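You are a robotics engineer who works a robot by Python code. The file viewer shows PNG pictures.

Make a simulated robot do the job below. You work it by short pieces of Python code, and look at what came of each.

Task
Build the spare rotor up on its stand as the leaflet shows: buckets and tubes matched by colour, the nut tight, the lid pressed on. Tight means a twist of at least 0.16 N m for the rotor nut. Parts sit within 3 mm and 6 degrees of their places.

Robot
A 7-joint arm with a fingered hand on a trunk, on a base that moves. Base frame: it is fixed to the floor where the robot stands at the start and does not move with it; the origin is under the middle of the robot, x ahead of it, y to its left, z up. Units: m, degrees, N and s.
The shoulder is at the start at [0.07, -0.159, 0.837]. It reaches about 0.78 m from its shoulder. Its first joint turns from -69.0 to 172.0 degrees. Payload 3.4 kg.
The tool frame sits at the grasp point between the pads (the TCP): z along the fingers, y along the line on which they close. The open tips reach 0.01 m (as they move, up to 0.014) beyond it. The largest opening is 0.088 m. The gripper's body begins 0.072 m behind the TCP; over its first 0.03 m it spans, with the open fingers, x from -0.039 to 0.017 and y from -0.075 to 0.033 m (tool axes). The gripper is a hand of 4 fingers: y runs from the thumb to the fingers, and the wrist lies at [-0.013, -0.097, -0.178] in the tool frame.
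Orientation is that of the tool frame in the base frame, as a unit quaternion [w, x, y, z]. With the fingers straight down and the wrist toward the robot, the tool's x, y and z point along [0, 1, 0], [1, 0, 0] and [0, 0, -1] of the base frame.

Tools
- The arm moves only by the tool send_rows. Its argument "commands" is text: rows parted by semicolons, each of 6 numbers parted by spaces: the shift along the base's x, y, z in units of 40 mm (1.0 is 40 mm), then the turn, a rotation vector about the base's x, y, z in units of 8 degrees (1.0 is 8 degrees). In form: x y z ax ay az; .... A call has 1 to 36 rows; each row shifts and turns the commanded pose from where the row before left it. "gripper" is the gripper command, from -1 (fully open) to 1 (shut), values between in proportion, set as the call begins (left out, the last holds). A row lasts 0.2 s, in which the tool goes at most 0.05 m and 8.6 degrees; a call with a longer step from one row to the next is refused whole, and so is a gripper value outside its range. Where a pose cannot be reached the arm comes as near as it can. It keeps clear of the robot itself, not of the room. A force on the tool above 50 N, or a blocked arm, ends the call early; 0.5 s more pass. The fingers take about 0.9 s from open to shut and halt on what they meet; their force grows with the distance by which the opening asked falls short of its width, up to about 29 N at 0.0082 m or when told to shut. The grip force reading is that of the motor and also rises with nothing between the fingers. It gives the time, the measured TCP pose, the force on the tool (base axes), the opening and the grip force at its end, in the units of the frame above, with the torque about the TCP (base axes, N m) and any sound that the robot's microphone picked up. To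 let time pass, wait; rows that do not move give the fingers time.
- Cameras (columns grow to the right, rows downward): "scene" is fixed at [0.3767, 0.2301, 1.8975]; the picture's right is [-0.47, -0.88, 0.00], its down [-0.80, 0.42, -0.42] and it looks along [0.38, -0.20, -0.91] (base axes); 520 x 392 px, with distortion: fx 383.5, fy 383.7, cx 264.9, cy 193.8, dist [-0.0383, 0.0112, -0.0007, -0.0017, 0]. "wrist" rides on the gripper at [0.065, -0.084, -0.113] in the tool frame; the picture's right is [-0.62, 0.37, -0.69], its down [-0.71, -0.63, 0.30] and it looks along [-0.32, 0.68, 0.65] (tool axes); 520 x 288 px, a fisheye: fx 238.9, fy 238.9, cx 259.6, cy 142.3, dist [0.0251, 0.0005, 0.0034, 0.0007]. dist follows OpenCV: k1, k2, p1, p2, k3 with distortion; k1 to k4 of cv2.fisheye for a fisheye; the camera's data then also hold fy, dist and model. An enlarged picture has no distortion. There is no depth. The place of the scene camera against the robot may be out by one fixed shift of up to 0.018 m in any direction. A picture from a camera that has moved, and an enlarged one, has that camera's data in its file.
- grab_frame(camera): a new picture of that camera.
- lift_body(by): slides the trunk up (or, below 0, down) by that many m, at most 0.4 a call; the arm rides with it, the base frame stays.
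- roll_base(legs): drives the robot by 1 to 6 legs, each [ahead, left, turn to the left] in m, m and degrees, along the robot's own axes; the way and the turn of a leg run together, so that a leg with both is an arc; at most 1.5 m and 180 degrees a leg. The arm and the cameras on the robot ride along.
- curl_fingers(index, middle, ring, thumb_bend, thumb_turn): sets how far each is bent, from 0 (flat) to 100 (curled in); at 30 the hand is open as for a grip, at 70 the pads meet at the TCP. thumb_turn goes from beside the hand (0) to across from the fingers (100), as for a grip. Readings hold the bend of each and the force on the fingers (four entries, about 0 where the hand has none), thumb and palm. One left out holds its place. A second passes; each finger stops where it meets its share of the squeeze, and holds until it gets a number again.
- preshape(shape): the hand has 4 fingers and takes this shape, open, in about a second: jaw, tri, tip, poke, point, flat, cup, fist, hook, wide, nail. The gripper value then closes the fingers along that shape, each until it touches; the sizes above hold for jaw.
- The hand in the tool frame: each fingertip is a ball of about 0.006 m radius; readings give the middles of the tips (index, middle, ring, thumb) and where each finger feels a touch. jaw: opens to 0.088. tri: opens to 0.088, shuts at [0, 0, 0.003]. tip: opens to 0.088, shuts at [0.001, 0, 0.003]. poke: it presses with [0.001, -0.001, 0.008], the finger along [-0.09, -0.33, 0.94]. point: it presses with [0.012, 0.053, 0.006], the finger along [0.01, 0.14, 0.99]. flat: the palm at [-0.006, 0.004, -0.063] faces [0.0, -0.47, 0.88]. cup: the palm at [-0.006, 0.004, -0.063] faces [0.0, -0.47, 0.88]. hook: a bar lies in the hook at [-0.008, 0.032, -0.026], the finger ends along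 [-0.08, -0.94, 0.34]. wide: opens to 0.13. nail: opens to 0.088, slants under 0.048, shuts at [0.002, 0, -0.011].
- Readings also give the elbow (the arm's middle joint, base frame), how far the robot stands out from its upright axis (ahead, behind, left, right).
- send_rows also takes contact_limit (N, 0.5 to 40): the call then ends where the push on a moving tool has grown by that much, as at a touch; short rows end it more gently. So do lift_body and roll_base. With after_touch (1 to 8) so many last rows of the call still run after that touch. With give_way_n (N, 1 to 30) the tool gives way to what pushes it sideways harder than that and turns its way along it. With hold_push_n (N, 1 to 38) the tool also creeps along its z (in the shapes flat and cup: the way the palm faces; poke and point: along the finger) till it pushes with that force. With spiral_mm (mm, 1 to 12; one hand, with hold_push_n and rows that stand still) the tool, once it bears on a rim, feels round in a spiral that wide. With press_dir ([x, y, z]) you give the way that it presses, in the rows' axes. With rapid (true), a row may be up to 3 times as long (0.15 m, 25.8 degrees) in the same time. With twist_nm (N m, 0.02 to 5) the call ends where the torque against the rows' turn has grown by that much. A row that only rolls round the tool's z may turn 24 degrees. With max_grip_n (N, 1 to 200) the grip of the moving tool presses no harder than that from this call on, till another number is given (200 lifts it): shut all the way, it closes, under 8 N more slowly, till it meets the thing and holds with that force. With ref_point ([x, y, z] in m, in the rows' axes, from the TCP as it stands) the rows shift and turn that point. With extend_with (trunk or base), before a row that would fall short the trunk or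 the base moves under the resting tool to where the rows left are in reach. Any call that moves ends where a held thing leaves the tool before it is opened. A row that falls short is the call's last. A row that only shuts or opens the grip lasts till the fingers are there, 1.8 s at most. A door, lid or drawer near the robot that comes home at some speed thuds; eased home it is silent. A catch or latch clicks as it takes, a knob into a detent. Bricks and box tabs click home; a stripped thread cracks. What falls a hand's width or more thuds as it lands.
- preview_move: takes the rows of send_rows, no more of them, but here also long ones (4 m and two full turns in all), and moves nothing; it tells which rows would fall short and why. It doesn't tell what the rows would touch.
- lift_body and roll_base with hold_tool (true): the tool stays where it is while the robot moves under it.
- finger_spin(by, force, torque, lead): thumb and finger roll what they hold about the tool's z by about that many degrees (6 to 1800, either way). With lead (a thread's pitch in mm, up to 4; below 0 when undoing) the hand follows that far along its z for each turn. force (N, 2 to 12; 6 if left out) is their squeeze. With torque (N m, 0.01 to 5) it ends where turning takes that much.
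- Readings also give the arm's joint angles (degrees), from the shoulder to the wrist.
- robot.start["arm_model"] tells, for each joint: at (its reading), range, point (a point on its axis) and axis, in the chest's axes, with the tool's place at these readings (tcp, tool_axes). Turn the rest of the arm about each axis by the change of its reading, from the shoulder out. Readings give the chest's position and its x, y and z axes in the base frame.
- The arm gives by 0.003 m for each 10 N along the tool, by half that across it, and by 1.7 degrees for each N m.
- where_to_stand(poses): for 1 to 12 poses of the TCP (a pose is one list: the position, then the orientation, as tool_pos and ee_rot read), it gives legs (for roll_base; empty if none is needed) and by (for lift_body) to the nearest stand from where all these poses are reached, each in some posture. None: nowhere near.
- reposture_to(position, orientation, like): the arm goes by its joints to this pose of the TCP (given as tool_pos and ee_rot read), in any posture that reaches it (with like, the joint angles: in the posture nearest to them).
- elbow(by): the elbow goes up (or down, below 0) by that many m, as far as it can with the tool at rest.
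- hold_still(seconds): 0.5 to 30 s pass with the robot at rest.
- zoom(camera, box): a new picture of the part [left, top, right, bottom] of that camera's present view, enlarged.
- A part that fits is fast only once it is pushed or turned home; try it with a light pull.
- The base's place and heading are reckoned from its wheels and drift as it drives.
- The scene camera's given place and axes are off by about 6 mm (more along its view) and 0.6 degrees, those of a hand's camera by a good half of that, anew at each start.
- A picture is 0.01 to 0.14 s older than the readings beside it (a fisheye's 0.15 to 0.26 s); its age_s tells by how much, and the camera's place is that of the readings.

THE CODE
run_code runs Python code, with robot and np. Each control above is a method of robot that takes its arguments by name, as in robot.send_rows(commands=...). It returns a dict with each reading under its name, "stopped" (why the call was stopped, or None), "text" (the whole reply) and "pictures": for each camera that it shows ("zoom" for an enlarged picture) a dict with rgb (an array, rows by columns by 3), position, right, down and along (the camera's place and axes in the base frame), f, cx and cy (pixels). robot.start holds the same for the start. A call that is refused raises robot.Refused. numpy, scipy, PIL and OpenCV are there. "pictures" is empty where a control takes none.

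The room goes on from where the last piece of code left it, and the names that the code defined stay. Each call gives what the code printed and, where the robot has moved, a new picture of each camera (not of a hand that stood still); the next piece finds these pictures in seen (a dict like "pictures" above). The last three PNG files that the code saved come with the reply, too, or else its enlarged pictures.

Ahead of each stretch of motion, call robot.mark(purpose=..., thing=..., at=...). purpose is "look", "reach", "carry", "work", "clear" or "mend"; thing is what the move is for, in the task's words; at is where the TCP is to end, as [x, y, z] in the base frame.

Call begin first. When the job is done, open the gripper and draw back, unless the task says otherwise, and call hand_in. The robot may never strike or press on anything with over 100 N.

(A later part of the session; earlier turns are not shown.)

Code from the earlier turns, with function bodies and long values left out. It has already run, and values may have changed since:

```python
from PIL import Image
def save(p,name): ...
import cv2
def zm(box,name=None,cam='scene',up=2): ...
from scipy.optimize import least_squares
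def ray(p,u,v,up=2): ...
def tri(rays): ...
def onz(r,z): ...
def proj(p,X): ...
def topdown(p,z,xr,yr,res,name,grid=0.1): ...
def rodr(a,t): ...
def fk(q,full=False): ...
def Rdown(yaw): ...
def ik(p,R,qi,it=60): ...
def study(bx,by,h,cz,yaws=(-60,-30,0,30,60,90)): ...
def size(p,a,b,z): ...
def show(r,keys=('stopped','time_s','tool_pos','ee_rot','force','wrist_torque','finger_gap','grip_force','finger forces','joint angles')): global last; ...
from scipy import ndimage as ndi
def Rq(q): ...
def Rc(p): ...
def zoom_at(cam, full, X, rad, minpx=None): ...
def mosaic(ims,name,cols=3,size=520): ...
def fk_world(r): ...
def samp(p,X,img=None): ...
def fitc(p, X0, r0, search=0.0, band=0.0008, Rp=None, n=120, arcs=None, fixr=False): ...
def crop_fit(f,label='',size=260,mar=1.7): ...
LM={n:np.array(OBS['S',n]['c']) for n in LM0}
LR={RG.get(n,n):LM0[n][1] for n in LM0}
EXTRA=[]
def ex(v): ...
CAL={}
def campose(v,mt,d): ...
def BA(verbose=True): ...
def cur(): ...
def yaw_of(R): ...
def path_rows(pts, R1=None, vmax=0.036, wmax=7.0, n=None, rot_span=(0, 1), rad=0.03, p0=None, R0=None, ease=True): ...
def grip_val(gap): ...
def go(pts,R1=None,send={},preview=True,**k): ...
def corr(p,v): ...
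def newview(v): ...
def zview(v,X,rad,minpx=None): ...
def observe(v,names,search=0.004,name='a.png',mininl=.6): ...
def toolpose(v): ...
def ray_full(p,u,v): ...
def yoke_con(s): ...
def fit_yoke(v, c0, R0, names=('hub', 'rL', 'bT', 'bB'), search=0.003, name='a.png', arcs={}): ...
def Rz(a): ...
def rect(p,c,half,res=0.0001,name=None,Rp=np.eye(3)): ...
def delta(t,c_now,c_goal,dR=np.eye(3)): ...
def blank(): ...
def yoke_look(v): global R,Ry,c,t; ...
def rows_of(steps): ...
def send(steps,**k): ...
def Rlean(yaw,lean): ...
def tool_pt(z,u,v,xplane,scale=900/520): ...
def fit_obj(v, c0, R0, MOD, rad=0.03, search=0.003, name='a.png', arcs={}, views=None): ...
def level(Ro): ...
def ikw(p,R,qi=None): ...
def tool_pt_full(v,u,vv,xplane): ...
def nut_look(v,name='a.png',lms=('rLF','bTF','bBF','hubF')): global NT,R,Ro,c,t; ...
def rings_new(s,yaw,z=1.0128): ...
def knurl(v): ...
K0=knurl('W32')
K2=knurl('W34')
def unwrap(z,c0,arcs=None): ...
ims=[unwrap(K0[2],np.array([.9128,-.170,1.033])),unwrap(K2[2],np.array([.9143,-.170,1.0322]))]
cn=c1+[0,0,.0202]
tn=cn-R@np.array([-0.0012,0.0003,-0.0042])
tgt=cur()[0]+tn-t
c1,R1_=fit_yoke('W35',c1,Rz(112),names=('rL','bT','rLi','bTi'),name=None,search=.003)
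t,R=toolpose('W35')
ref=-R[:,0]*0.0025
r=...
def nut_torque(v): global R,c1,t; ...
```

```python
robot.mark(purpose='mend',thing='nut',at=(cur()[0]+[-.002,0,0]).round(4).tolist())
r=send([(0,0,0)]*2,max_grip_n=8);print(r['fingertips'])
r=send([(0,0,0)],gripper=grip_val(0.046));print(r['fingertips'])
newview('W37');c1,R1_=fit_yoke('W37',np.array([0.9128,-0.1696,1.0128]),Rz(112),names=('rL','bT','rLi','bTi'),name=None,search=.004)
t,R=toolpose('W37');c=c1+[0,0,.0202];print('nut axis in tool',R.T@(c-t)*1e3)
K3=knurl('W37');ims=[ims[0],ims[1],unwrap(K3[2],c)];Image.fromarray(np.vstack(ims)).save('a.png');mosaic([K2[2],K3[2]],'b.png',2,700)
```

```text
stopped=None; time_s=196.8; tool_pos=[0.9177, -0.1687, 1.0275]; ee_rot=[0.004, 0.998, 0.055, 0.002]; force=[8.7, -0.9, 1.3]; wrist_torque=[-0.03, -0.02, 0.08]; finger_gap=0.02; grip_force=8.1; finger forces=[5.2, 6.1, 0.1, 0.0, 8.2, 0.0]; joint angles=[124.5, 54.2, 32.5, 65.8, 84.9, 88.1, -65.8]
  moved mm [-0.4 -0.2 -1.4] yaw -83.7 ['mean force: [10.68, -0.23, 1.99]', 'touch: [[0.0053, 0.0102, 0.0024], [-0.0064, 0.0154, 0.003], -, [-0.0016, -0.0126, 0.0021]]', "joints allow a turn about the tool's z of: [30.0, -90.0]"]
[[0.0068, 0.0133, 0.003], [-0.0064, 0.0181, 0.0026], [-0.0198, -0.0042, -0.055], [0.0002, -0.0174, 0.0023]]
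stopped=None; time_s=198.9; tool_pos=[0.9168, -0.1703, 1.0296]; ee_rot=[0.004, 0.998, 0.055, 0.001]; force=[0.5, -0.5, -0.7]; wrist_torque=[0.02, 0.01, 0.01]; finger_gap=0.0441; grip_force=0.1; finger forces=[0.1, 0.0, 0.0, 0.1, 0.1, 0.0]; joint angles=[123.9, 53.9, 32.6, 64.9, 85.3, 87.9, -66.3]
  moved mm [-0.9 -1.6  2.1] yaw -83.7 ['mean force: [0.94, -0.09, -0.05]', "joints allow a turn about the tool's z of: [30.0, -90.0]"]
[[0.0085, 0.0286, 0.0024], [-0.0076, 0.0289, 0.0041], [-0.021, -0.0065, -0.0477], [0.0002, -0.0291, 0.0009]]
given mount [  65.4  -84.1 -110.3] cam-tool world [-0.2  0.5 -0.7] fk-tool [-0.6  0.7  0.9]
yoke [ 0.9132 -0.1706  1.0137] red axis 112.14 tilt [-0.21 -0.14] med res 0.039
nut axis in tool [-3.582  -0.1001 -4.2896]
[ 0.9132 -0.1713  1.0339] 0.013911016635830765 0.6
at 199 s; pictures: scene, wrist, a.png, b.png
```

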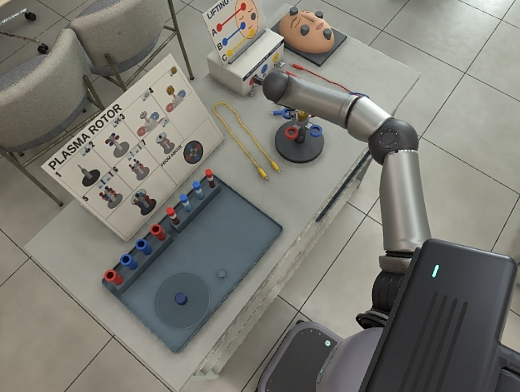

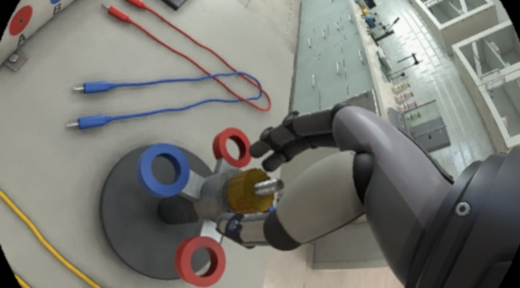

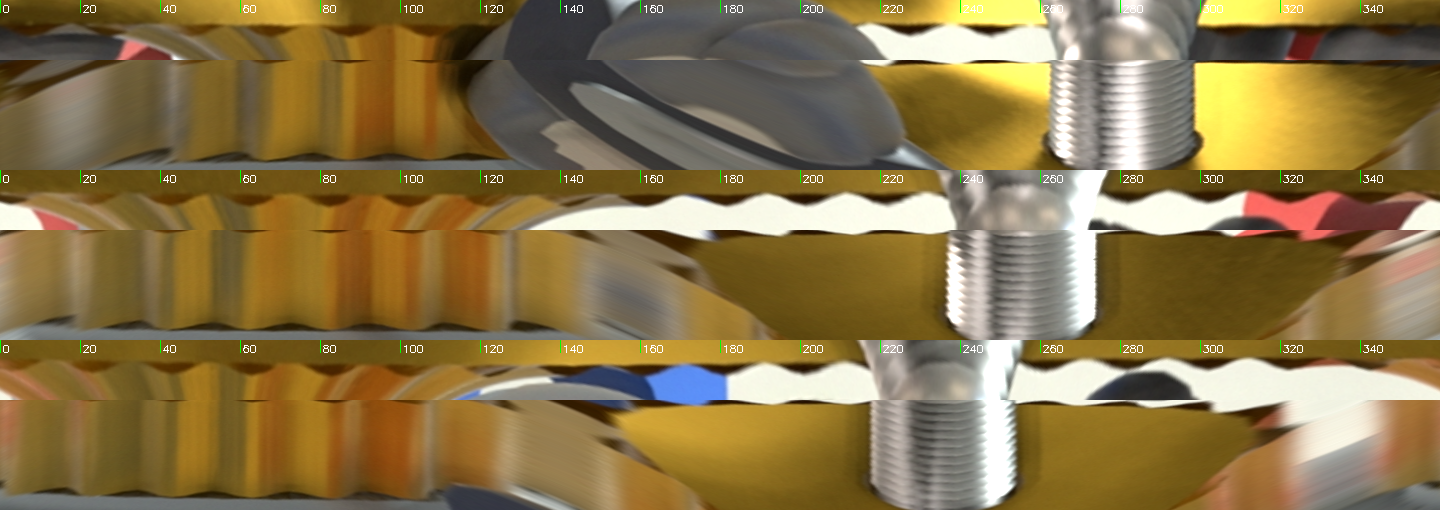

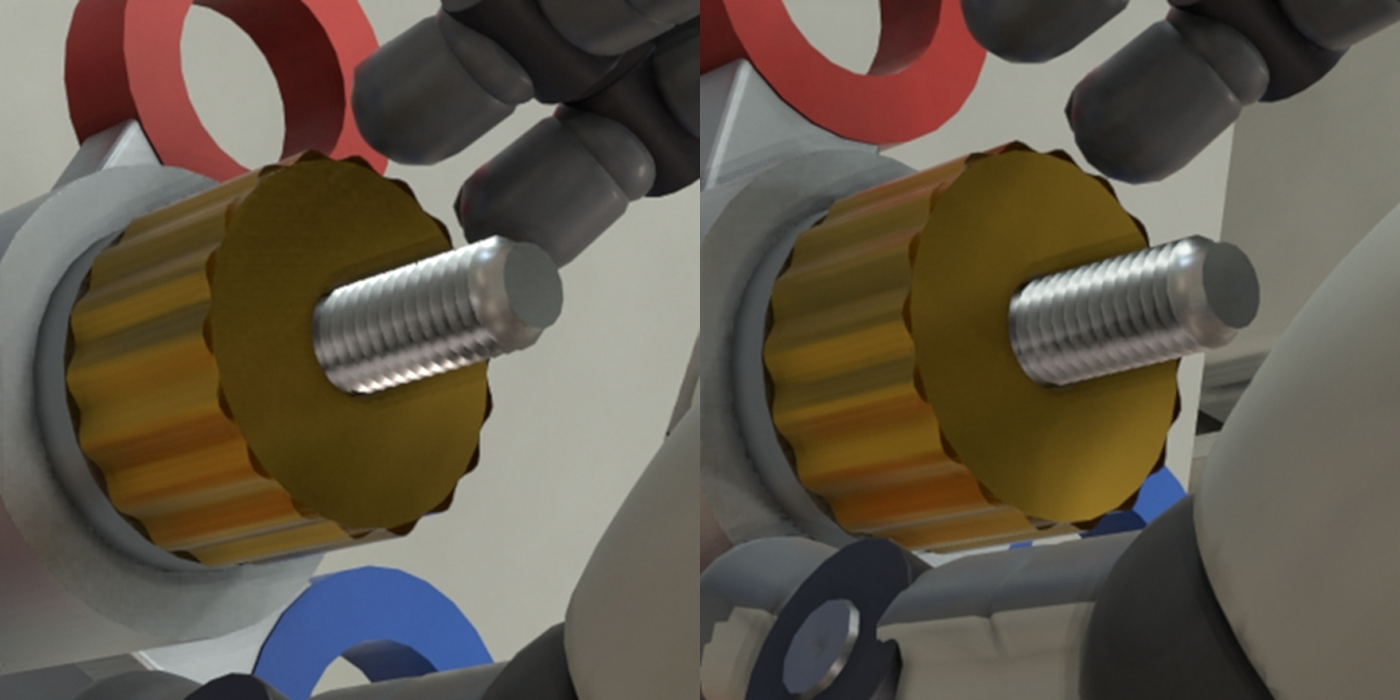

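```python
Rn2=Rz(28)@R
tn=c-Rn2@np.array([-0.0003,0.0005,-0.0045]);tgt=cur()[0]+tn-t;print(tn-t)
robot.mark(purpose='mend',thing='nut',at=tgt.round(4).tolist())
rows=path_rows([tgt],Rz(28)@cur()[1],n=6)+'; 0 0 0 0 0 0'
r=show(robot.send_rows(commands=rows,gripper=grip_val(0.038)));print(r['fingertips'])
def nut_axis(v):
    global t,R,c1,c
    newview(v);c1,R1_=fit_yoke(v,np.array([0.9128,-0.1696,1.0128]),Rz(112),names=('rL','bT','rLi','bTi'),name=None,search=.004);blank()
    t,R=toolpose(v);c=c1+[0,0,.0202];print('nut axis in tool',R.T@(c-t)*1e3)
nut_axis('W38')
```

```text
[-0.0036  0.0003 -0.0002]
stopped=None; time_s=200.5; tool_pos=[0.9102, -0.1708, 1.0293]; ee_rot=[0.006, 0.956, 0.292, -0.003]; force=[0.3, 0.4, -0.5]; wrist_torque=[-0.02, 0.01, -0.03]; finger_gap=0.0392; grip_force=0.0; finger forces=[0.0, 0.0, 0.1, 0.0, 0.0, 0.1]; joint angles=[136.9, 65.6, 28.0, 82.5, 71.7, 77.8, -82.9]
[[0.0071, 0.0248, 0.0032], [-0.008, 0.0247, 0.0031], [-0.0206, -0.0064, -0.046], [-0.0004, -0.0259, 0.0015]]
given mount [  66.7  -84.1 -110.4] cam-tool world [ 0.7  1.2 -0.6] fk-tool [-0.4  1.   1.5]
yoke [ 0.913  -0.1705  1.0134] red axis 113.16 tilt [ 0.   -0.22] med res 0.037
nut axis in tool [ 2.4639  1.3548 -4.2916]
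at 201 s; pictures: scene, wrist, a.png
```

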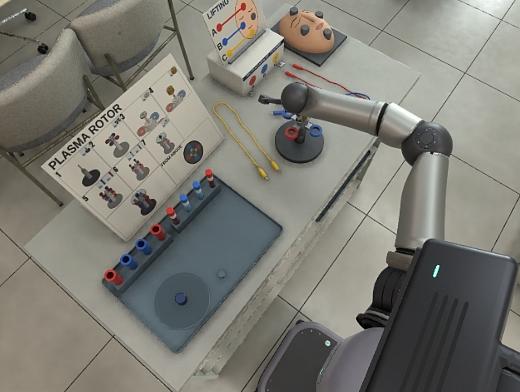

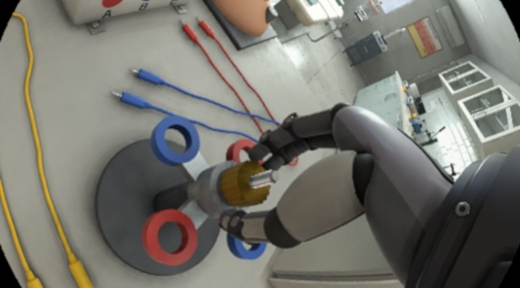

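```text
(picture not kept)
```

```python
for n in ('rLG','bBG'):
    f=fitc(zview('S',LM[n],.028),LM[n],.018,search=.003);print(n,((f['c']-LM[n])*1e3).round(2),round(f['inl'],2))
d=R@np.array([2.3,0.8,0]);d[2]=0
robot.mark(purpose='work',thing='nut',at=(cur()[0]+d/1e3).round(4).tolist())
r=send([d/2,d/2])
r=send([(0,0,0)]*8,gripper=1,max_grip_n=200);print(r['fingertips'])
nut_axis('W39')
```

```text
rLG [-0.04 -0.01  0.  ] 0.92
bBG [-0.03  0.02  0.  ] 0.98
stopped=None; time_s=201.3; tool_pos=[0.9118, -0.1705, 1.0289]; ee_rot=[0.005, 0.956, 0.292, -0.003]; force=[0.1, 0.2, 0.4]; wrist_torque=[0.03, 0.04, 0.01]; finger_gap=0.0392; grip_force=0.0; finger forces=[0.0, 0.0, 0.0, 0.0, 0.0, 0.0]; joint angles=[136.3, 65.1, 28.3, 81.8, 72.1, 77.4, -83.1]
  moved mm [ 1.6  0.3 -0.4] yaw -56.0 ["joints allow a turn about the tool's z of: [60.0, -70.0]"]
stopped=None; time_s=203.9; tool_pos=[0.9134, -0.1698, 1.0279]; ee_rot=[0.006, 0.956, 0.292, -0.003]; force=[2.3, 1.0, 0.1]; wrist_torque=[0.0, 0.03, -0.05]; finger_gap=0.0181; grip_force=29.8; finger forces=[13.9, 18.4, 0.1, 0.1, 27.0, 0.1]; joint angles=[136.2, 64.9, 28.3, 81.7, 72.2, 77.3, -83.1]
  moved mm [ 1.6  0.7 -1. ] yaw -56.0 ['mean force: [1.43, 0.45, 0.01]', 'touch: [[0.0065, 0.0129, 0.0038], [-0.0049, 0.0133, 0.0029], -, [-0.0004, -0.0139, 0.003]]', "joints allow a turn about the tool's z of: [60.0, -70.0]"]
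[[0.0076, 0.015, 0.0032], [-0.0063, 0.0173, 0.0029], [-0.0207, -0.0042, -0.0548], [0.0009, -0.0172, 0.0025]]
given mount [  65.1  -83.1 -111.9] cam-tool world [-0.1 -0.5  0.9] fk-tool [0.  2.1 3. ]
yoke [ 0.9127 -0.1715  1.0122] red axis 112.05 tilt [ 0.05 -0.13] med res 0.035
nut axis in tool [-1.557   1.0815 -4.504 ]
at 204 s; pictures: scene, wrist, a.png
```

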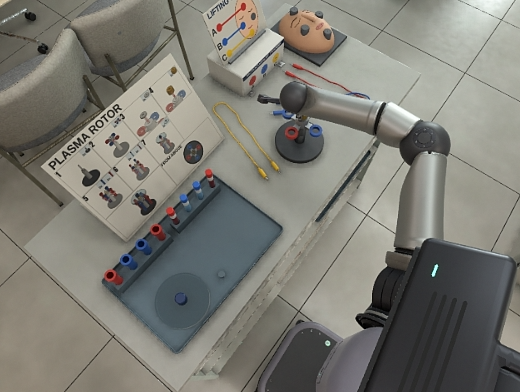

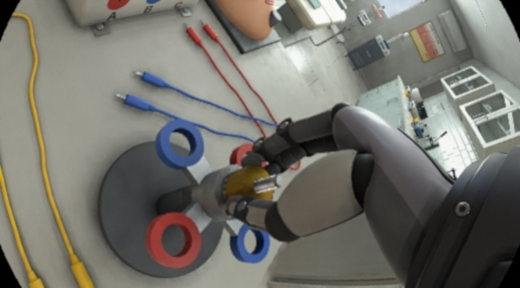

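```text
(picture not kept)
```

```python
ref=c-t;ref[2]=0
sx=-R[:,0]*0.25
robot.mark(purpose='work',thing='nut',at=last['tool_pos'])
r=send([(sx[0],sx[1],0,0,0,-4)]*4,twist_nm=0.30,ref_point=ref.round(4).tolist());print(r['fingertips'])
tq=[r['wrist_torque'][2]]
nut_torque('W40')
c=c1+[0,0,.0202];K4=knurl('W40');ims=ims[:3]+[unwrap(K4[2],c)];Image.fromarray(np.vstack(ims)).save('a.png')
```

```text
stopped=None; time_s=205.1; tool_pos=[0.9137, -0.1692, 1.0287]; ee_rot=[0.005, 0.987, 0.159, -0.003]; force=[4.8, 0.7, 0.0]; wrist_torque=[-0.02, -0.02, 0.18]; finger_gap=0.0176; grip_force=29.3; finger forces=[13.8, 17.4, 0.0, 0.0, 26.6, 0.0]; joint angles=[129.9, 58.4, 30.2, 73.8, 79.5, 83.5, -72.3]
  moved mm [0.3 0.6 0.8] yaw -71.7 ['touch: [[0.006, 0.0125, 0.0029], [-0.0041, 0.015, 0.0033], -, [-0.0024, -0.0129, 0.0018]]', "joints allow a turn about the tool's z of: [40.0, -80.0]"]
[[0.0085, 0.0137, 0.0025], [-0.0045, 0.0181, 0.0037], [-0.0207, -0.0042, -0.0548], [-0.0029, -0.016, 0.0027]]
given mount [  67.   -85.1 -111.2] cam-tool world [1.  2.  0.1] fk-tool [0.9 0.2 1.2]
yoke [ 0.9122 -0.1709  1.0131] red axis 111.38 tilt [-0.01 -0.14] med res 0.038
nut axis in tool [-2.0273  1.1706 -4.5349] torque about stud 0.173
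[ 0.912  -0.1715  1.0333] 0.013735309441338706 0.625
at 205 s; pictures: scene, wrist, a.png
```

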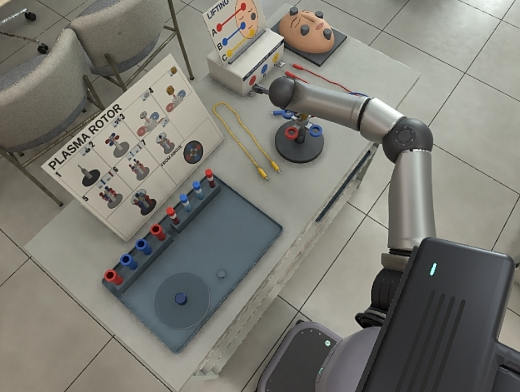

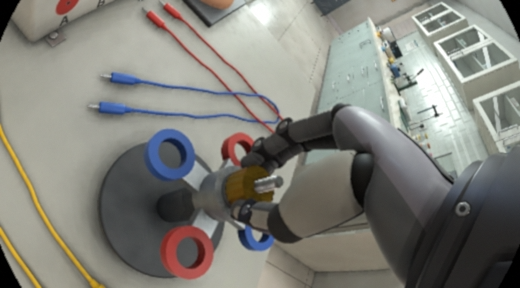

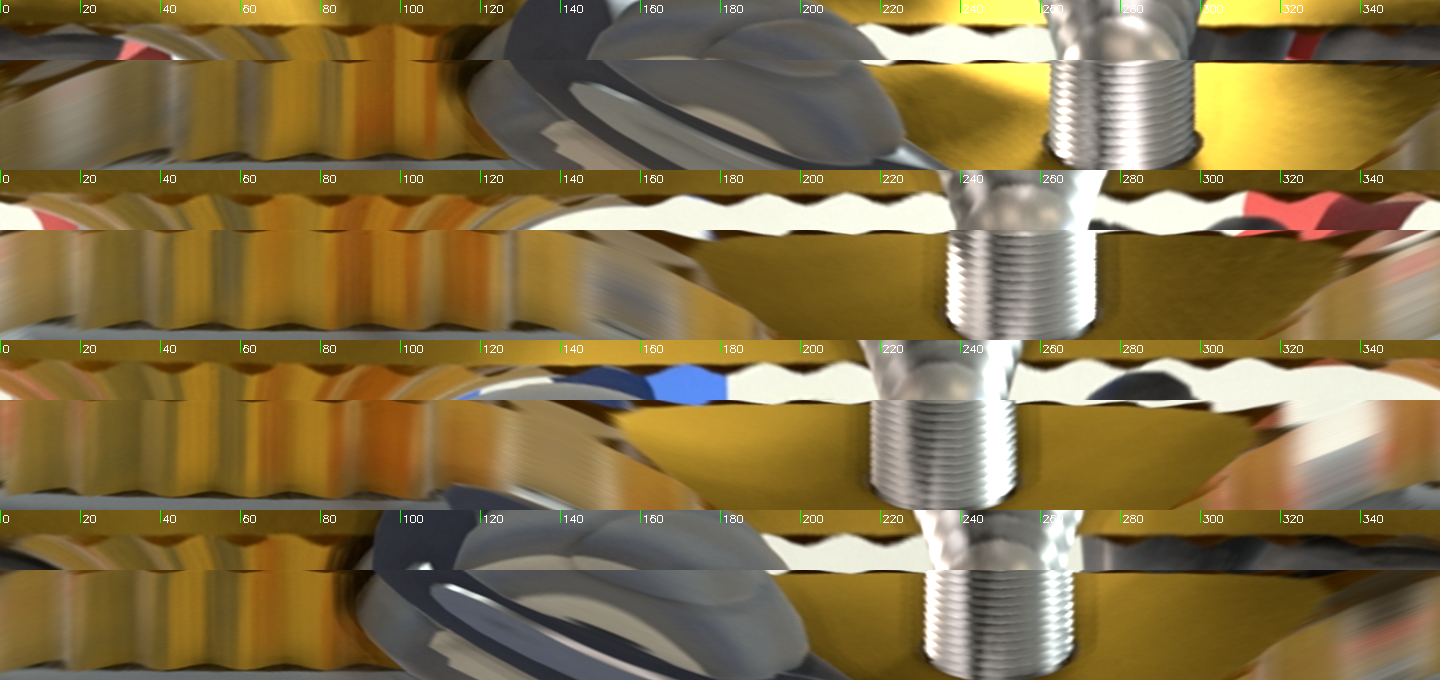

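```python
ref=c-t;ref[2]=0
sx=-R[:,0]*0.4
r=send([(sx[0],sx[1],0,0,0,-3)]*3,twist_nm=0.12,ref_point=ref.round(4).tolist());print(r['fingertips'])
nut_torque('W41')
c=c1+[0,0,.0202];K5=knurl('W41');ims=ims[1:4]+[unwrap(K5[2],c)];Image.fromarray(np.vstack(ims)).save('a.png')
r=show(robot.hold_still(seconds=0.5));print(r['mean force'])
for n in ('rLG','bBG'):
    f=fitc(zview('S',LM[n],.028),LM[n],.018,search=.003);print(n,((f['c']-LM[n])*1e3).round(2),round(f['inl'],2))
```

```text
stopped=stopped in row 3: the torque grew by the amount asked; the commanded pose is now the measured one; time_s=206.4; tool_pos=[0.9131, -0.169, 1.0276]; ee_rot=[0.005, 0.994, 0.106, -0.002]; force=[1.9, 2.0, 1.3]; wrist_torque=[0.01, -0.03, 0.25]; finger_gap=0.018; grip_force=28.7; finger forces=[17.7, 12.2, 0.1, 0.0, 26.6, 0.0]; joint angles=[127.4, 56.2, 30.9, 70.2, 82.5, 85.8, -68.6]
  moved mm [-0.6  0.2 -1.1] yaw -77.8 ['touch: [[0.007, 0.0122, 0.0027], [-0.0109, 0.0116, 0.0019], -, [-0.001, -0.0138, 0.0022]]', "joints allow a turn about the tool's z of: [40.0, -90.0]", 'stopped in row 3: the torque grew by the amount asked; the commanded pose is now the measured one']
[[0.0072, 0.0153, 0.0029], [-0.0123, 0.0151, 0.0022], [-0.0207, -0.0042, -0.0548], [-0.0021, -0.0167, 0.0014]]
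given mount [  66.4  -83.7 -111.7] cam-tool world [0.9 0.4 0.7] fk-tool [ 0.2  0.7 -0.3]
yoke [ 0.9126 -0.1705  1.012 ] red axis 112.61 tilt [-0.09 -0.09] med res 0.04
nut axis in tool [-0.8406  1.4467 -4.6258] torque about stud 0.248
[ 0.9125 -0.1711  1.0322] 0.013768369376508756 0.625
stopped=None; time_s=206.9; tool_pos=[0.9131, -0.169, 1.0276]; ee_rot=[0.005, 0.994, 0.106, -0.002]; force=[2.4, 1.6, 0.0]; wrist_torque=[0.0, -0.01, 0.23]; finger_gap=0.018; grip_force=28.7; finger forces=[17.7, 12.4, 0.1, 0.1, 26.6, 0.1]; joint angles=[127.4, 56.2, 30.9, 70.2, 82.5, 85.7, -68.6]
[2.95, 1.72, 0.33]
rLG [-0.05 -0.01  0.  ] 0.95
bBG [-0.03  0.02  0.  ] 0.98
at 207 s; pictures: scene, wrist, a.png
```

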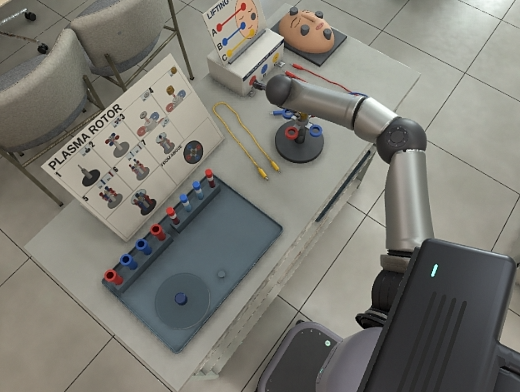

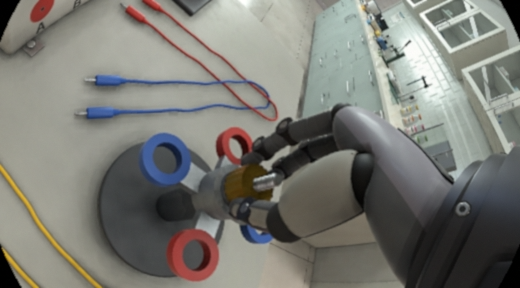

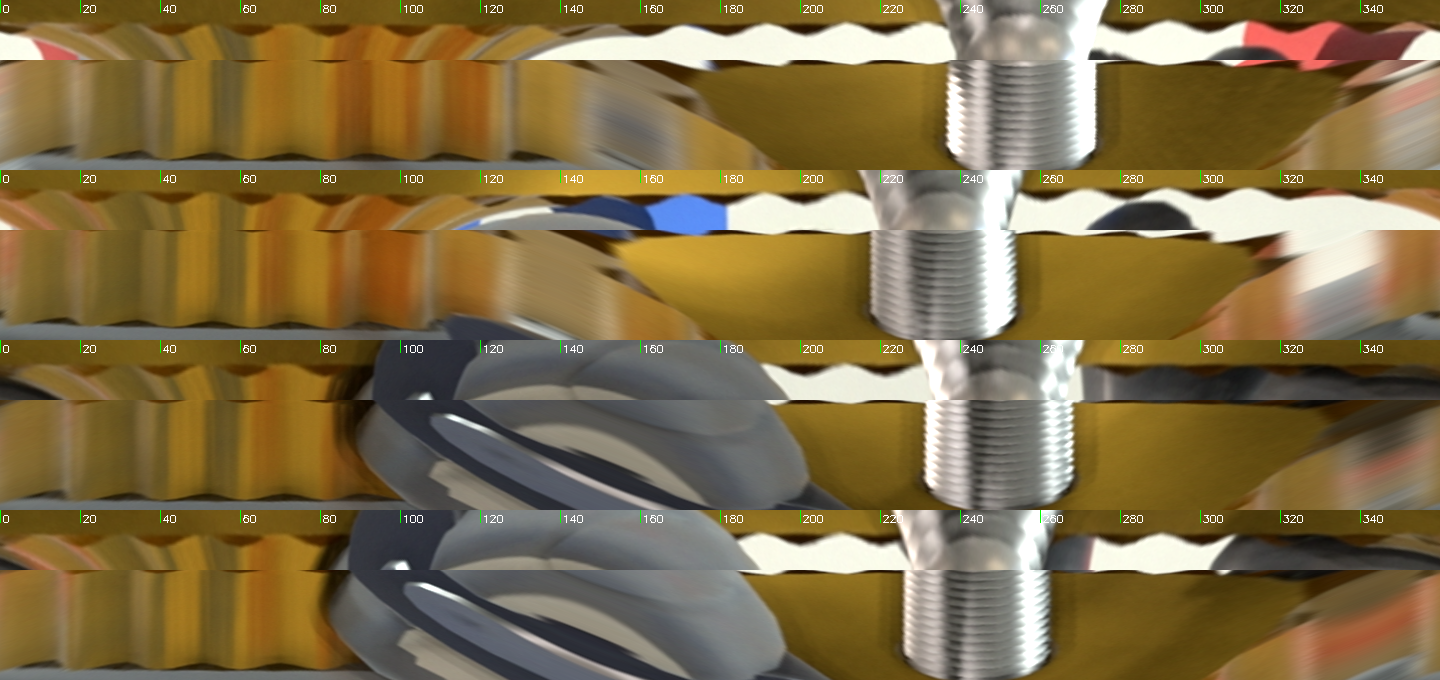

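```python
p=cur()[0]
robot.mark(purpose='clear',thing='nut',at=(p+[0,0,.06]).round(4).tolist())
r=send([(0,0,0)],gripper=grip_val(0.044))
Rp_=Rdown(12)
tgt=LM['b4']+[0,0,0.022]
robot.mark(purpose='reach',thing='red bucket',at=tgt.round(4).tolist())
r=go([p+[0,0,0.085],[0.80,0.25,1.085],tgt+[0,0,.03],tgt],Rp_,vmax=0.04,rad=0.04,rot_span=(0.1,0.88),R0=cur()[1]);print(r['fingertips'])
r=show(robot.hold_still(seconds=0.5))
newview('W42');observe('W42',['b1','b2','b3','b4'],search=.004,name='a.png');BA(False);print(CAL['W42']*1e3)
t,R=toolpose('W42');print('bucket in tool',R.T@(LM['b4']-t)*1e3)
zm([268,95,340,165],'b.png')
```

```text
stopped=None; time_s=208.3; tool_pos=[0.9123, -0.1703, 1.0288]; ee_rot=[0.004, 0.995, 0.102, -0.003]; force=[-0.5, 1.0, -0.1]; wrist_torque=[-0.07, 0.01, 0.03]; finger_gap=0.0439; grip_force=0.1; finger forces=[0.1, 0.1, 0.0, 0.1, 0.0, 0.1]; joint angles=[127.3, 56.2, 30.9, 70.1, 82.7, 86.0, -68.4]
  moved mm [-0.8 -1.3  1.2] yaw -78.3 ['mean force: [0.96, 0.59, 0.24]', "joints allow a turn about the tool's z of: [40.0, -90.0]"]
stopped=None; time_s=212.6; tool_pos=[0.8126, 0.3141, 1.0029]; ee_rot=[-0.001, 0.627, 0.779, 0.0]; force=[0.6, -0.2, 0.0]; wrist_torque=[-0.02, 0.01, 0.0]; finger_gap=0.0439; grip_force=0.0; finger forces=[0.1, 0.0, 0.0, 0.0, 0.1, 0.1]; joint angles=[113.3, 16.3, 52.3, 80.0, 79.0, 56.3, -94.6]
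  rows 19 miss mm [ 0.4  0.7 -1.3] yaw 12.3 tilt [-0.09  0.07] ["joints allow a turn about the tool's z of: [70.0, -50.0]"]
[[0.0078, 0.0277, 0.0032], [-0.0072, 0.0282, 0.0027], [-0.0206, -0.0058, -0.0466], [0.0, -0.0293, 0.0029]]
stopped=None; time_s=213.1; tool_pos=[0.8124, 0.314, 1.0026]; ee_rot=[-0.001, 0.627, 0.779, 0.0]; force=[0.1, -0.1, -0.4]; wrist_torque=[0.0, -0.02, 0.0]; finger_gap=0.0439; grip_force=0.1; finger forces=[0.0, 0.0, 0.0, 0.1, 0.1, 0.1]; joint angles=[113.3, 16.3, 52.2, 80.1, 78.9, 56.3, -94.5]
given mount [  65.4  -84.6 -112.3] cam-tool world [-1.1 -0.3  1.3] fk-tool [-1.2  0.1  1.3]
cost 47.5 n 163 mount [-0.   1.   0.7] [-0.15  0.02 -0.3 ]
[-0.2586  0.1199 -0.5305  0.8993  0.392  -0.4212]
bucket in tool [-0.7244 -0.0134 19.7534]
at 213 s; pictures: scene, wrist, a.png, b.png
```

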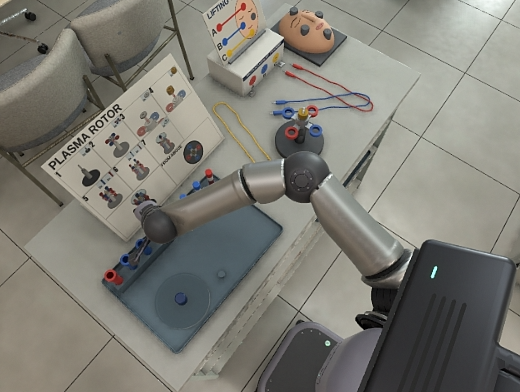

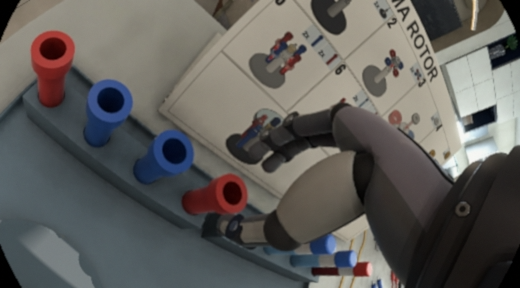

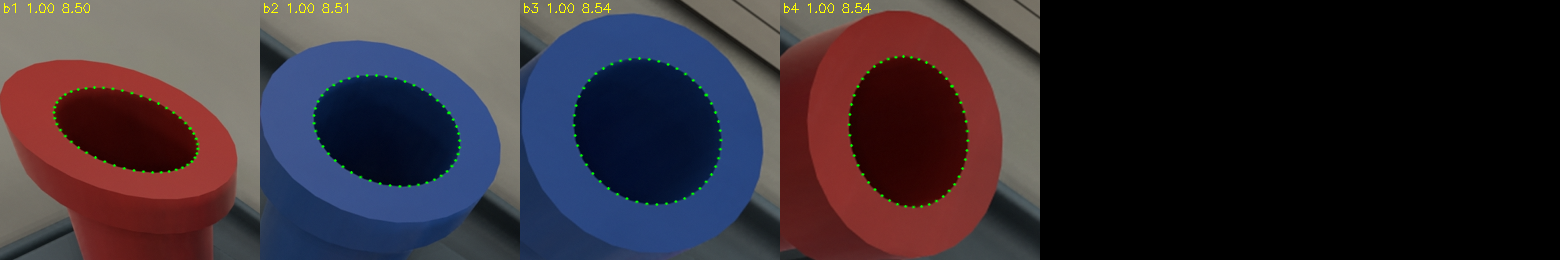

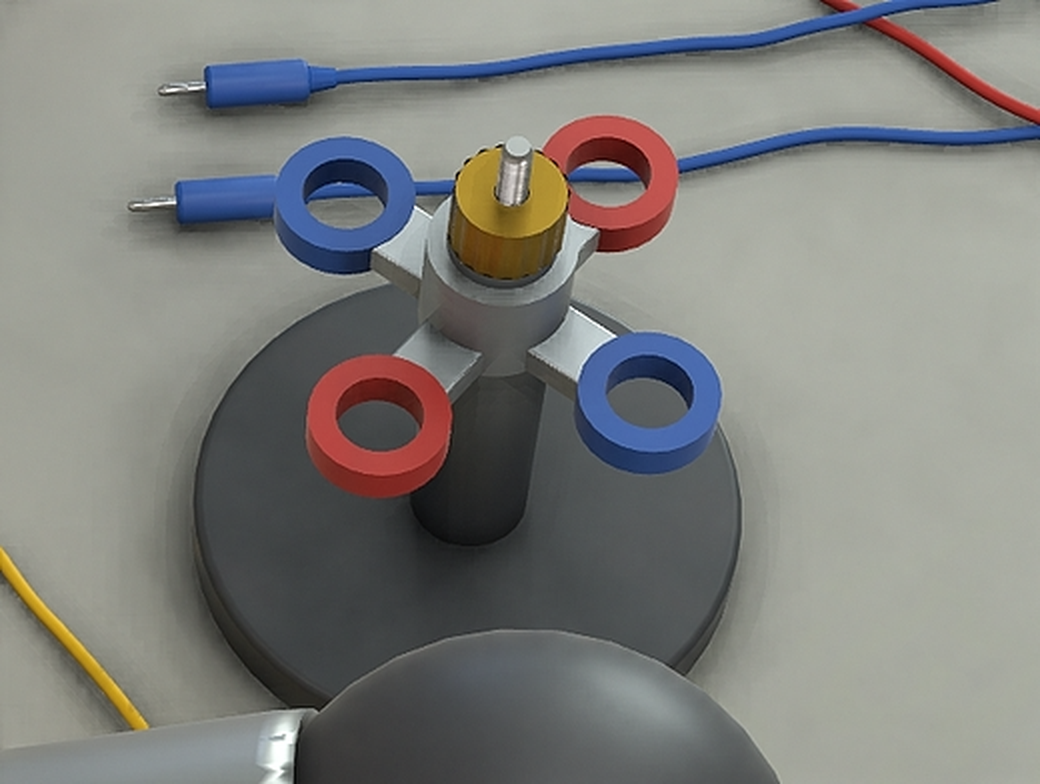

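```python
observe('S',['rRG'],search=.002,name=None,mininl=.5)
LM['hubG']=np.array([0.9128,-0.1695,1.0128]);
EXTRA.append(lambda L,R:np.r_[(L['rRG']+L['rLG']-L['bBG']-L['bTG'])[:2],np.linalg.norm(L['rRG']-L['rLG'])-.096,np.linalg.norm(L['bBG']-L['bTG'])-.096]/.0001)
BA(False)
for n in ('rLG','rRG','bTG','bBG'): print(n,LM[n])
zb=zview('W42',LM['b3']+[0,0,-.015],.035)
f=fitc(zb,LM['b3'],.014,search=.0005);print('collar r',f['r'],f['c']-LM['b3'],f['inl'],LR['bk'])
az=np.degrees(np.arctan2(*(zb['position']-LM['b3'])[1::-1]))
for h in (.010,.011,.012,.013):
    f=fitc(zb,LM['b3']-[0,0,h],.014,arcs=[(az-60,az+60)],fixr=True);print(h,((f['c']-LM['b3'])*1e3).round(2),round(f['inl'],2))
mosaic([zb],'a.png',1,700)
t,R=toolpose('W42')
tn=LM['b4']-R@np.array([-0.0005,0.0003,-0.0025]);tgt=cur()[0]+tn-t
robot.mark(purpose='reach',thing='red bucket',at=tgt.round(4).tolist())
r=go([tgt],None,n=4,send=dict(contact_limit=4,gripper=grip_val(.039)))
newview('W43');observe('W43',['b1','b2','b3','b4'],search=.003,name=None);BA(False)
t,R=toolpose('W43');print('bucket in tool',R.T@(LM['b4']-t)*1e3)
```

```text
cost 47.9 n 164 mount [-0.   1.   0.6] [-0.14  0.03 -0.31]
rLG [ 0.8949 -0.1252  0.9924]
rRG [ 0.9311 -0.2142  0.9924]
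bTG [ 0.9574 -0.1516  0.9925]
bBG [ 0.8685 -0.1878  0.9925]
collar r 0.01388887095284634 [-0.  0.  0.] 0.9833333333333333 0.008452334464266888
0.01 [ -0.71   0.02 -10.  ] 1.0
0.011 [ -0.28   0.03 -11.  ] 1.0
0.012 [  0.13   0.04 -12.  ] 1.0
0.013 [  0.55   0.03 -13.  ] 0.98
stopped=None; time_s=214.8; tool_pos=[0.8134, 0.314, 0.9801]; ee_rot=[-0.001, 0.627, 0.779, 0.0]; force=[0.0, 0.3, 0.0]; wrist_torque=[-0.01, 0.01, 0.01]; finger_gap=0.038; grip_force=0.2; finger forces=[0.0, 0.1, 0.0, 0.0, 0.0, 0.0]; joint angles=[111.2, 15.7, 51.0, 79.7, 76.9, 54.6, -92.4]
  rows 4 miss mm [ 1.3  0.2 -0.3] yaw 12.3 tilt [-0.09  0.07] ["joints allow a turn about the tool's z of: [70.0, -50.0]"]
given mount [  65.1  -84.9 -113.5] cam-tool world [-1.3 -0.7  2.5] fk-tool [-1.9 -0.1  2.3]
cost 49.1 n 168 mount [0.  0.9 0.6] [-0.14  0.04 -0.3 ]
bucket in tool [ 0.062  -0.7398 -1.1898]
at 215 s; pictures: scene, wrist, a.png
```

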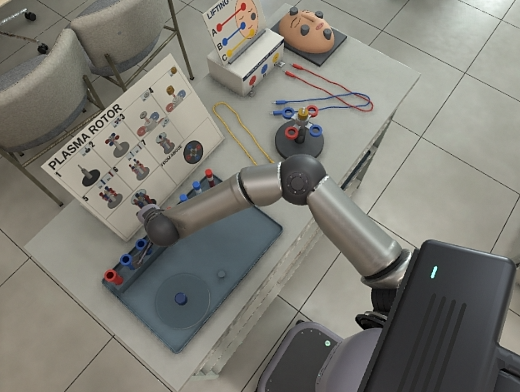

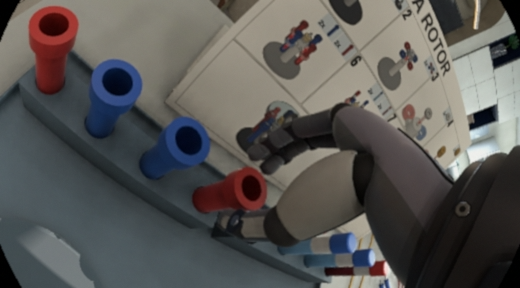

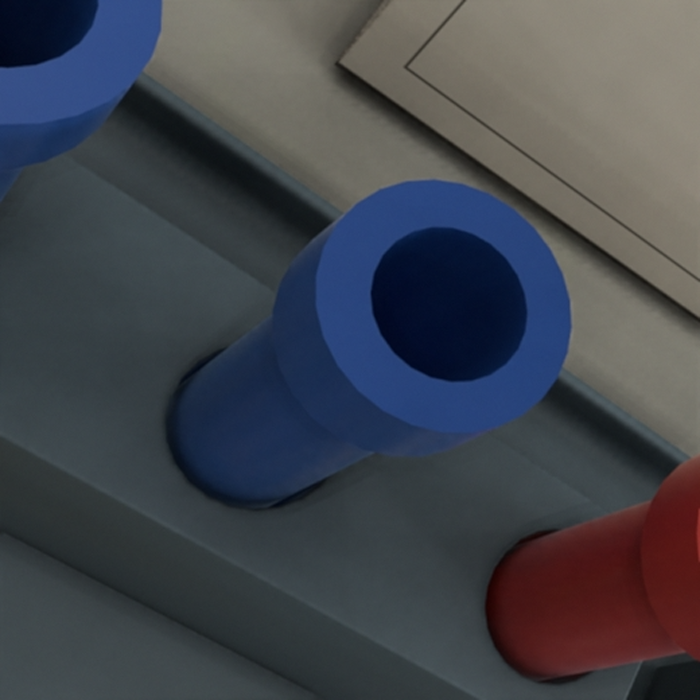

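```python
BK={'in':(0,.00845),'out':(0,.01389)}
r=send([(0,0,-1)],gripper=1,max_grip_n=10);print(r['fingertips'])
robot.mark(purpose='carry',thing='red bucket',at=(cur()[0]+[0,0,.075]).round(4).tolist())
r=send([(0,0,6),(0,0,12),(0,0,16),(0,0,18),(0,0,15),(0,0,8),(0,0,0)]);print(r['fingertips'])
newview('W44');observe('W44',['b1','b2','b3'],search=.004,name=None);BA(False)
t,R=toolpose('W44');c,Ro=fit_obj('W44',t+R@np.array([0,0,-.002]),np.eye(3),BK);print(R.T@(c-t)*1e3)
zw=zview('W44',c-[0,0,.055],.055);zs=zview('S',c-[0,0,.055],.06);mosaic([zw,zs],'b.png',2,780)
```

```text
stopped=None; time_s=215.5; tool_pos=[0.8133, 0.3141, 0.9802]; ee_rot=[-0.001, 0.627, 0.779, 0.0]; force=[0.4, 0.1, 1.0]; wrist_torque=[0.02, 0.01, 0.0]; finger_gap=0.019; grip_force=1.8; finger forces=[1.2, 1.1, 0.0, 0.1, 2.3, 0.0]; joint angles=[111.2, 15.7, 51.0, 79.7, 76.8, 54.6, -92.4]
  moved mm [-0.1  0.1  0.1] yaw 12.3 ['touch: [[0.0049, 0.0111, 0.0036], [-0.0062, 0.0125, 0.0047], -, [-0.0001, -0.0136, 0.0032]]', "joints allow a turn about the tool's z of: [60.0, -50.0]"]
[[0.0066, 0.0162, 0.0039], [-0.007, 0.0167, 0.0043], [-0.0218, -0.0063, -0.0465], [-0.0002, -0.0189, 0.0029]]
stopped=None; time_s=217.3; tool_pos=[0.8114, 0.314, 1.0553]; ee_rot=[-0.001, 0.627, 0.779, 0.0]; force=[0.1, -0.7, 0.3]; wrist_torque=[-0.02, -0.02, 0.0]; finger_gap=0.0183; grip_force=9.6; finger forces=[5.6, 4.3, 0.1, 0.0, 10.3, 0.1]; joint angles=[118.1, 17.1, 54.9, 79.3, 84.3, 60.2, -100.0]
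  moved mm [-1.9 -0.1 75.1] yaw 12.3 ['touch: [[0.0058, 0.0106, 0.0031], [-0.0058, 0.0123, 0.0027], -, [-0.0008, -0.0141, 0.0031]]', "joints allow a turn about the tool's z of: [60.0, -50.0]"]
[[0.008, 0.0139, 0.0032], [-0.0084, 0.0159, 0.0031], [-0.0213, -0.0034, -0.0549], [-0.0003, -0.0179, 0.0029]]
given mount [  66.4  -81.9 -112.5] cam-tool world [1.4 1.2 1.5] fk-tool [0.2 1.  1.4]
cost 50.8 n 171 mount [-0.   1.1  0.7] [-0.14  0.04 -0.3 ]
object [0.8118 0.3145 1.0566] tilt [-0.45  0.33] med res 0.026 {('W44', 'in'): np.float64(8.45), ('W44', 'out'): np.float64(13.89)}
[-0.1818 -0.1779 -2.4972]
at 217 s; pictures: scene, wrist, a.png, b.png
```

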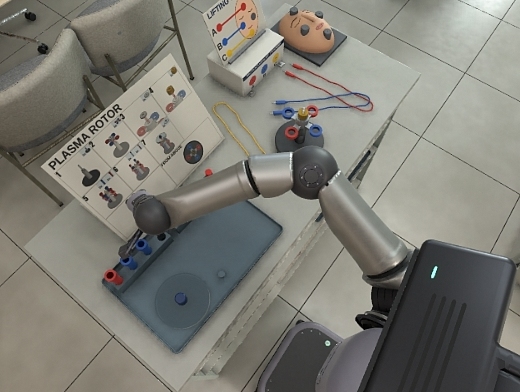

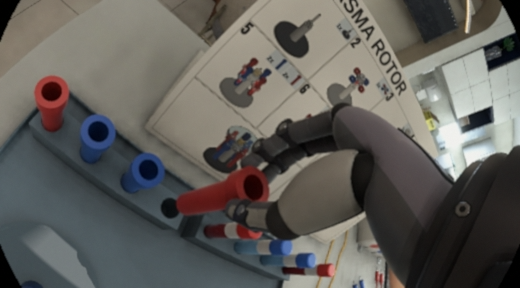

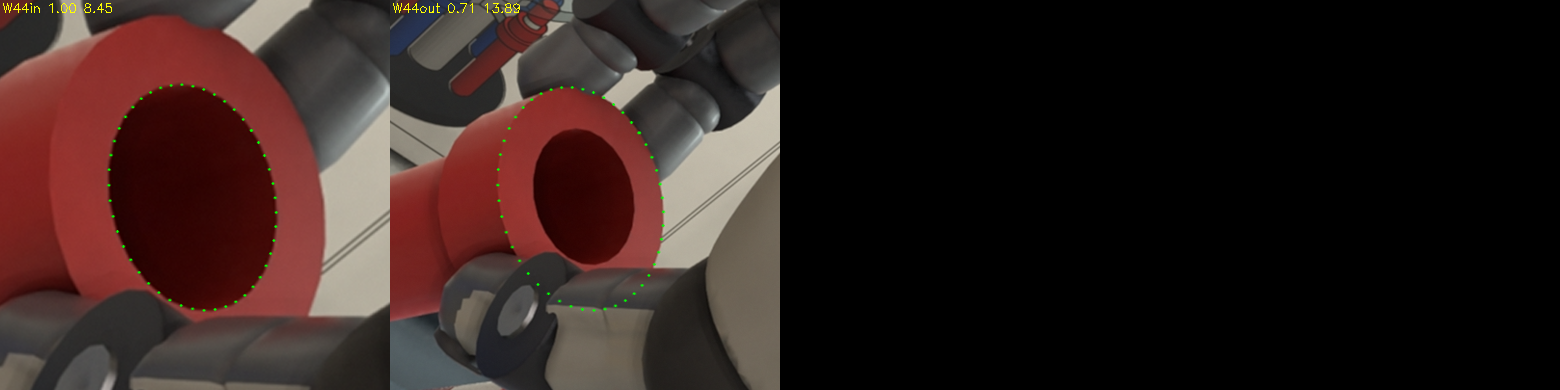

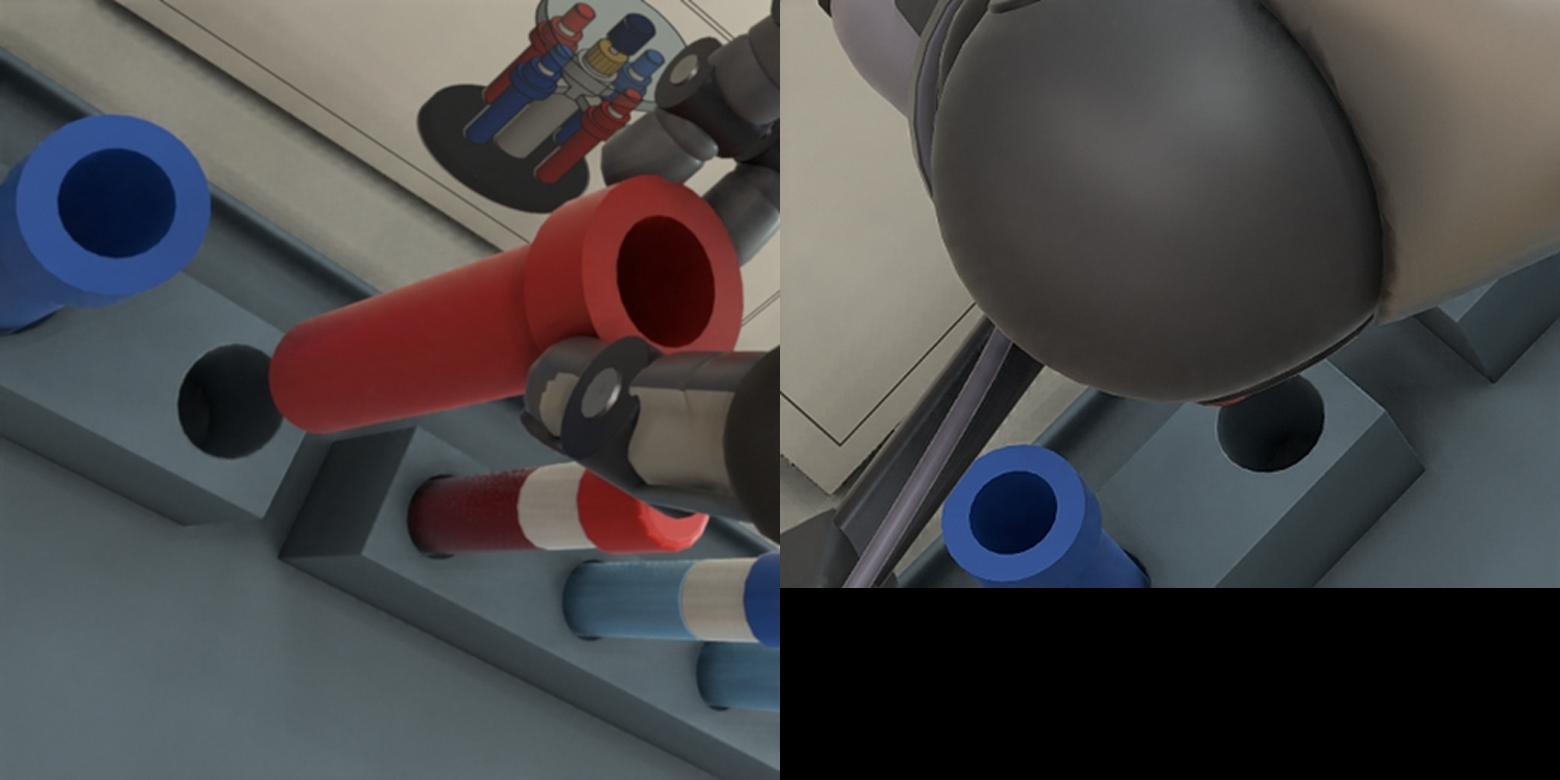

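```python
def pixray(p,uv):
    d=(uv[:,0:1]-p['cx'])/p['f']*p['right']+(uv[:,1:2]-p['cy'])/p['f']*p['down']+p['along'];return d/np.linalg.norm(d,axis=1)[:,None]
def edges_along(p,P,Q,w):
    # strongest colour edge near each image of P, searched toward the image of Q (+-w px)
    uv=proj(p,P);nn=proj(p,Q)-uv;nn/=np.linalg.norm(nn,axis=1)[:,None]
    img=cv2.GaussianBlur(np.sqrt(p['rgb'].astype(np.float32)+4),(0,0),0.8);s=np.linspace(-w,w,41)
    U=uv[:,None]+s[None,:,None]*nn[:,None];H,W=img.shape[:2]
    V=np.stack([ndi.map_coordinates(img[...,k],[U[...,1],U[...,0]],order=1,mode='nearest') for k in range(3)],-1)
    V=V-0.6*V.mean(-1,keepdims=True)
    G=np.linalg.norm(np.gradient(ndi.gaussian_filter1d(V,1.2,axis=1,mode='nearest'),axis=1),axis=-1);k=G.argmax(1);kk=np.clip(k,1,39);i=np.arange(len(k))
    a0,a1,a2=G[i,kk-1],G[i,kk],G[i,kk+1];off=np.clip(.5*(a0-a2)/np.minimum(a0-2*a1+a2,-1e-9),-1,1)
    ok=(k>1)&(k<39)&(uv[:,0]>w)&(uv[:,0]<W-w)&(uv[:,1]>w)&(uv[:,1]<H-w)&(a1/(s[1]-s[0])>0.12)
    return (uv+(s[kk]+off*(s[1]-s[0]))[:,None]*nn)[ok]
def fit_rod(views,c0,a0,M,free=(),name='b.png',Z=None,w0=.002):
    # M: circles {name:(h,r)}, rb body radius, h0..h1 range of sides, L length, rbot radius of the bottom rim
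    c=np.array(c0);a=np.array(a0);M=dict(M)
    Z=Z or {v:zview(v,c-a*M['L']*.55,M['L']*.56) for v in views};Zt={v:zview(v,c,.022) for v in views if v!='S'}
    def frame(a):
        x=np.cross([0,1,0],a);x/=np.linalg.norm(x);return np.array([x,np.cross(a,x),a]).T
    for it,w in enumerate((w0,.001,.0006,.0005)):
        Ro=frame(a);D=[]
        for v,p in Z.items():
            o=p['position'];u=(o-c)-((o-c)@a)*a;du=np.linalg.norm(u);u/=du;n=np.cross(a,u);px=np.linalg.norm(o-c)/p['f'];wp=max(2.5,w/px)
            hs=np.linspace(*M.get('sides'+v[0],M['sides']),40);sa=M['rb']/du
            for sg in (1,-1):
                e=sa*u+sg*np.sqrt(1-sa*sa)*n;P=c-hs[:,None]*a+M['rb']*e
                D.append(('side',v,pixray(p,edges_along(p,P,P+.001*e,wp))))
            th=np.radians(np.linspace(-50,50,40));E=np.cos(th)[:,None]*u+np.sin(th)[:,None]*n;P=c-M['L']*a+M['rbot']*E
            if v not in M.get('nobot',()): D.append(('bot',v,pixray(p,edges_along(p,P,P+.001*E,wp))))
        for v,p in Zt.items():
            for n_,(h,r_) in M['circles'].items():
                f=fitc(p,c+h*a,r_,Rp=Ro,search=.002 if it==0 else 0,band=.0005)
                if f and f['inl']>.4: d=f['pts']-p['position'];D.append((n_,v,d/np.linalg.norm(d,axis=1)[:,None]))
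        def res(x):
            cc=c+x[:3];aa=Ro@ex([x[3],x[4],0])[:,2];MM=dict(M);MM.update({k:M[k]+x[5+i] for i,k in enumerate(free)});out=[]
            for kind,v,d in D:
                o=Z[v]['position']
                if kind=='side':
                    nn=np.cross(d,aa);e=np.abs(nn@(cc-o))/np.linalg.norm(nn,axis=1)-MM['rb']
                else:
                    h,r_=(-MM['L'],MM['rbot']) if kind=='bot' else M['circles'][kind];q=cc+h*aa
                    e=np.linalg.norm(o+d*(((q-o)@aa)/(d@aa))[:,None]-q,axis=1)-r_
                out.append(e*(.6 if v=='S' else 1))
            return np.concatenate(out)*1e3
        o=least_squares(res,np.zeros(5+len(free)),loss='cauchy',f_scale=.08,x_scale=1e-3)
        c=c+o.x[:3];a=Ro@ex([o.x[3],o.x[4],0])[:,2];M.update({k:M[k]+o.x[5+i] for i,k in enumerate(free)})
    if name:
        ims=[]
        for v,p in Z.items():
            im=cv2.resize(p['rgb'],None,fx=1.5,fy=1.5,interpolation=cv2.INTER_CUBIC);k=0
            for kind,vv,d in D:
                if vv==v and len(d):
                    for uv,e in zip(proj(p,p['position']+d),o.fun[k:k+len(d)]): cv2.circle(im,tuple(np.round((uv+.5)*1.5-.5).astype(int)),1,(0,255,0) if abs(e)<.15 else (255,0,255),-1)
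                k+=len(d)
            ims.append(im)
        mosaic(ims,name,2,780)
    print('rod top',c,'tilt',np.degrees(a[:2]).round(2),'bottom',c-M['L']*a,'med res',np.median(np.abs(o.fun)).round(3),{k:round(M[k]*1e3,2) for k in free})
    return c,a,M
BM=dict(circles=BK,rb=.0105,sides=(.028,.088),L=.098,rbot=.0100)
c,a,M_=fit_rod(['W44'],c,Ro[:,2],BM,free=('rb','L','rbot'))
mosaic([zview('W44',c-a*.095,.018)],'a.png',1,700)
```

```text
rod top [0.8116 0.3146 1.0568] tilt [-0.3   0.41] bottom [0.8121 0.3139 0.9616] med res 0.033 {'rb': np.float64(10.26), 'L': np.float64(95.2), 'rbot': np.float64(9.48)}
at 217 s; pictures: b.png, a.png
```

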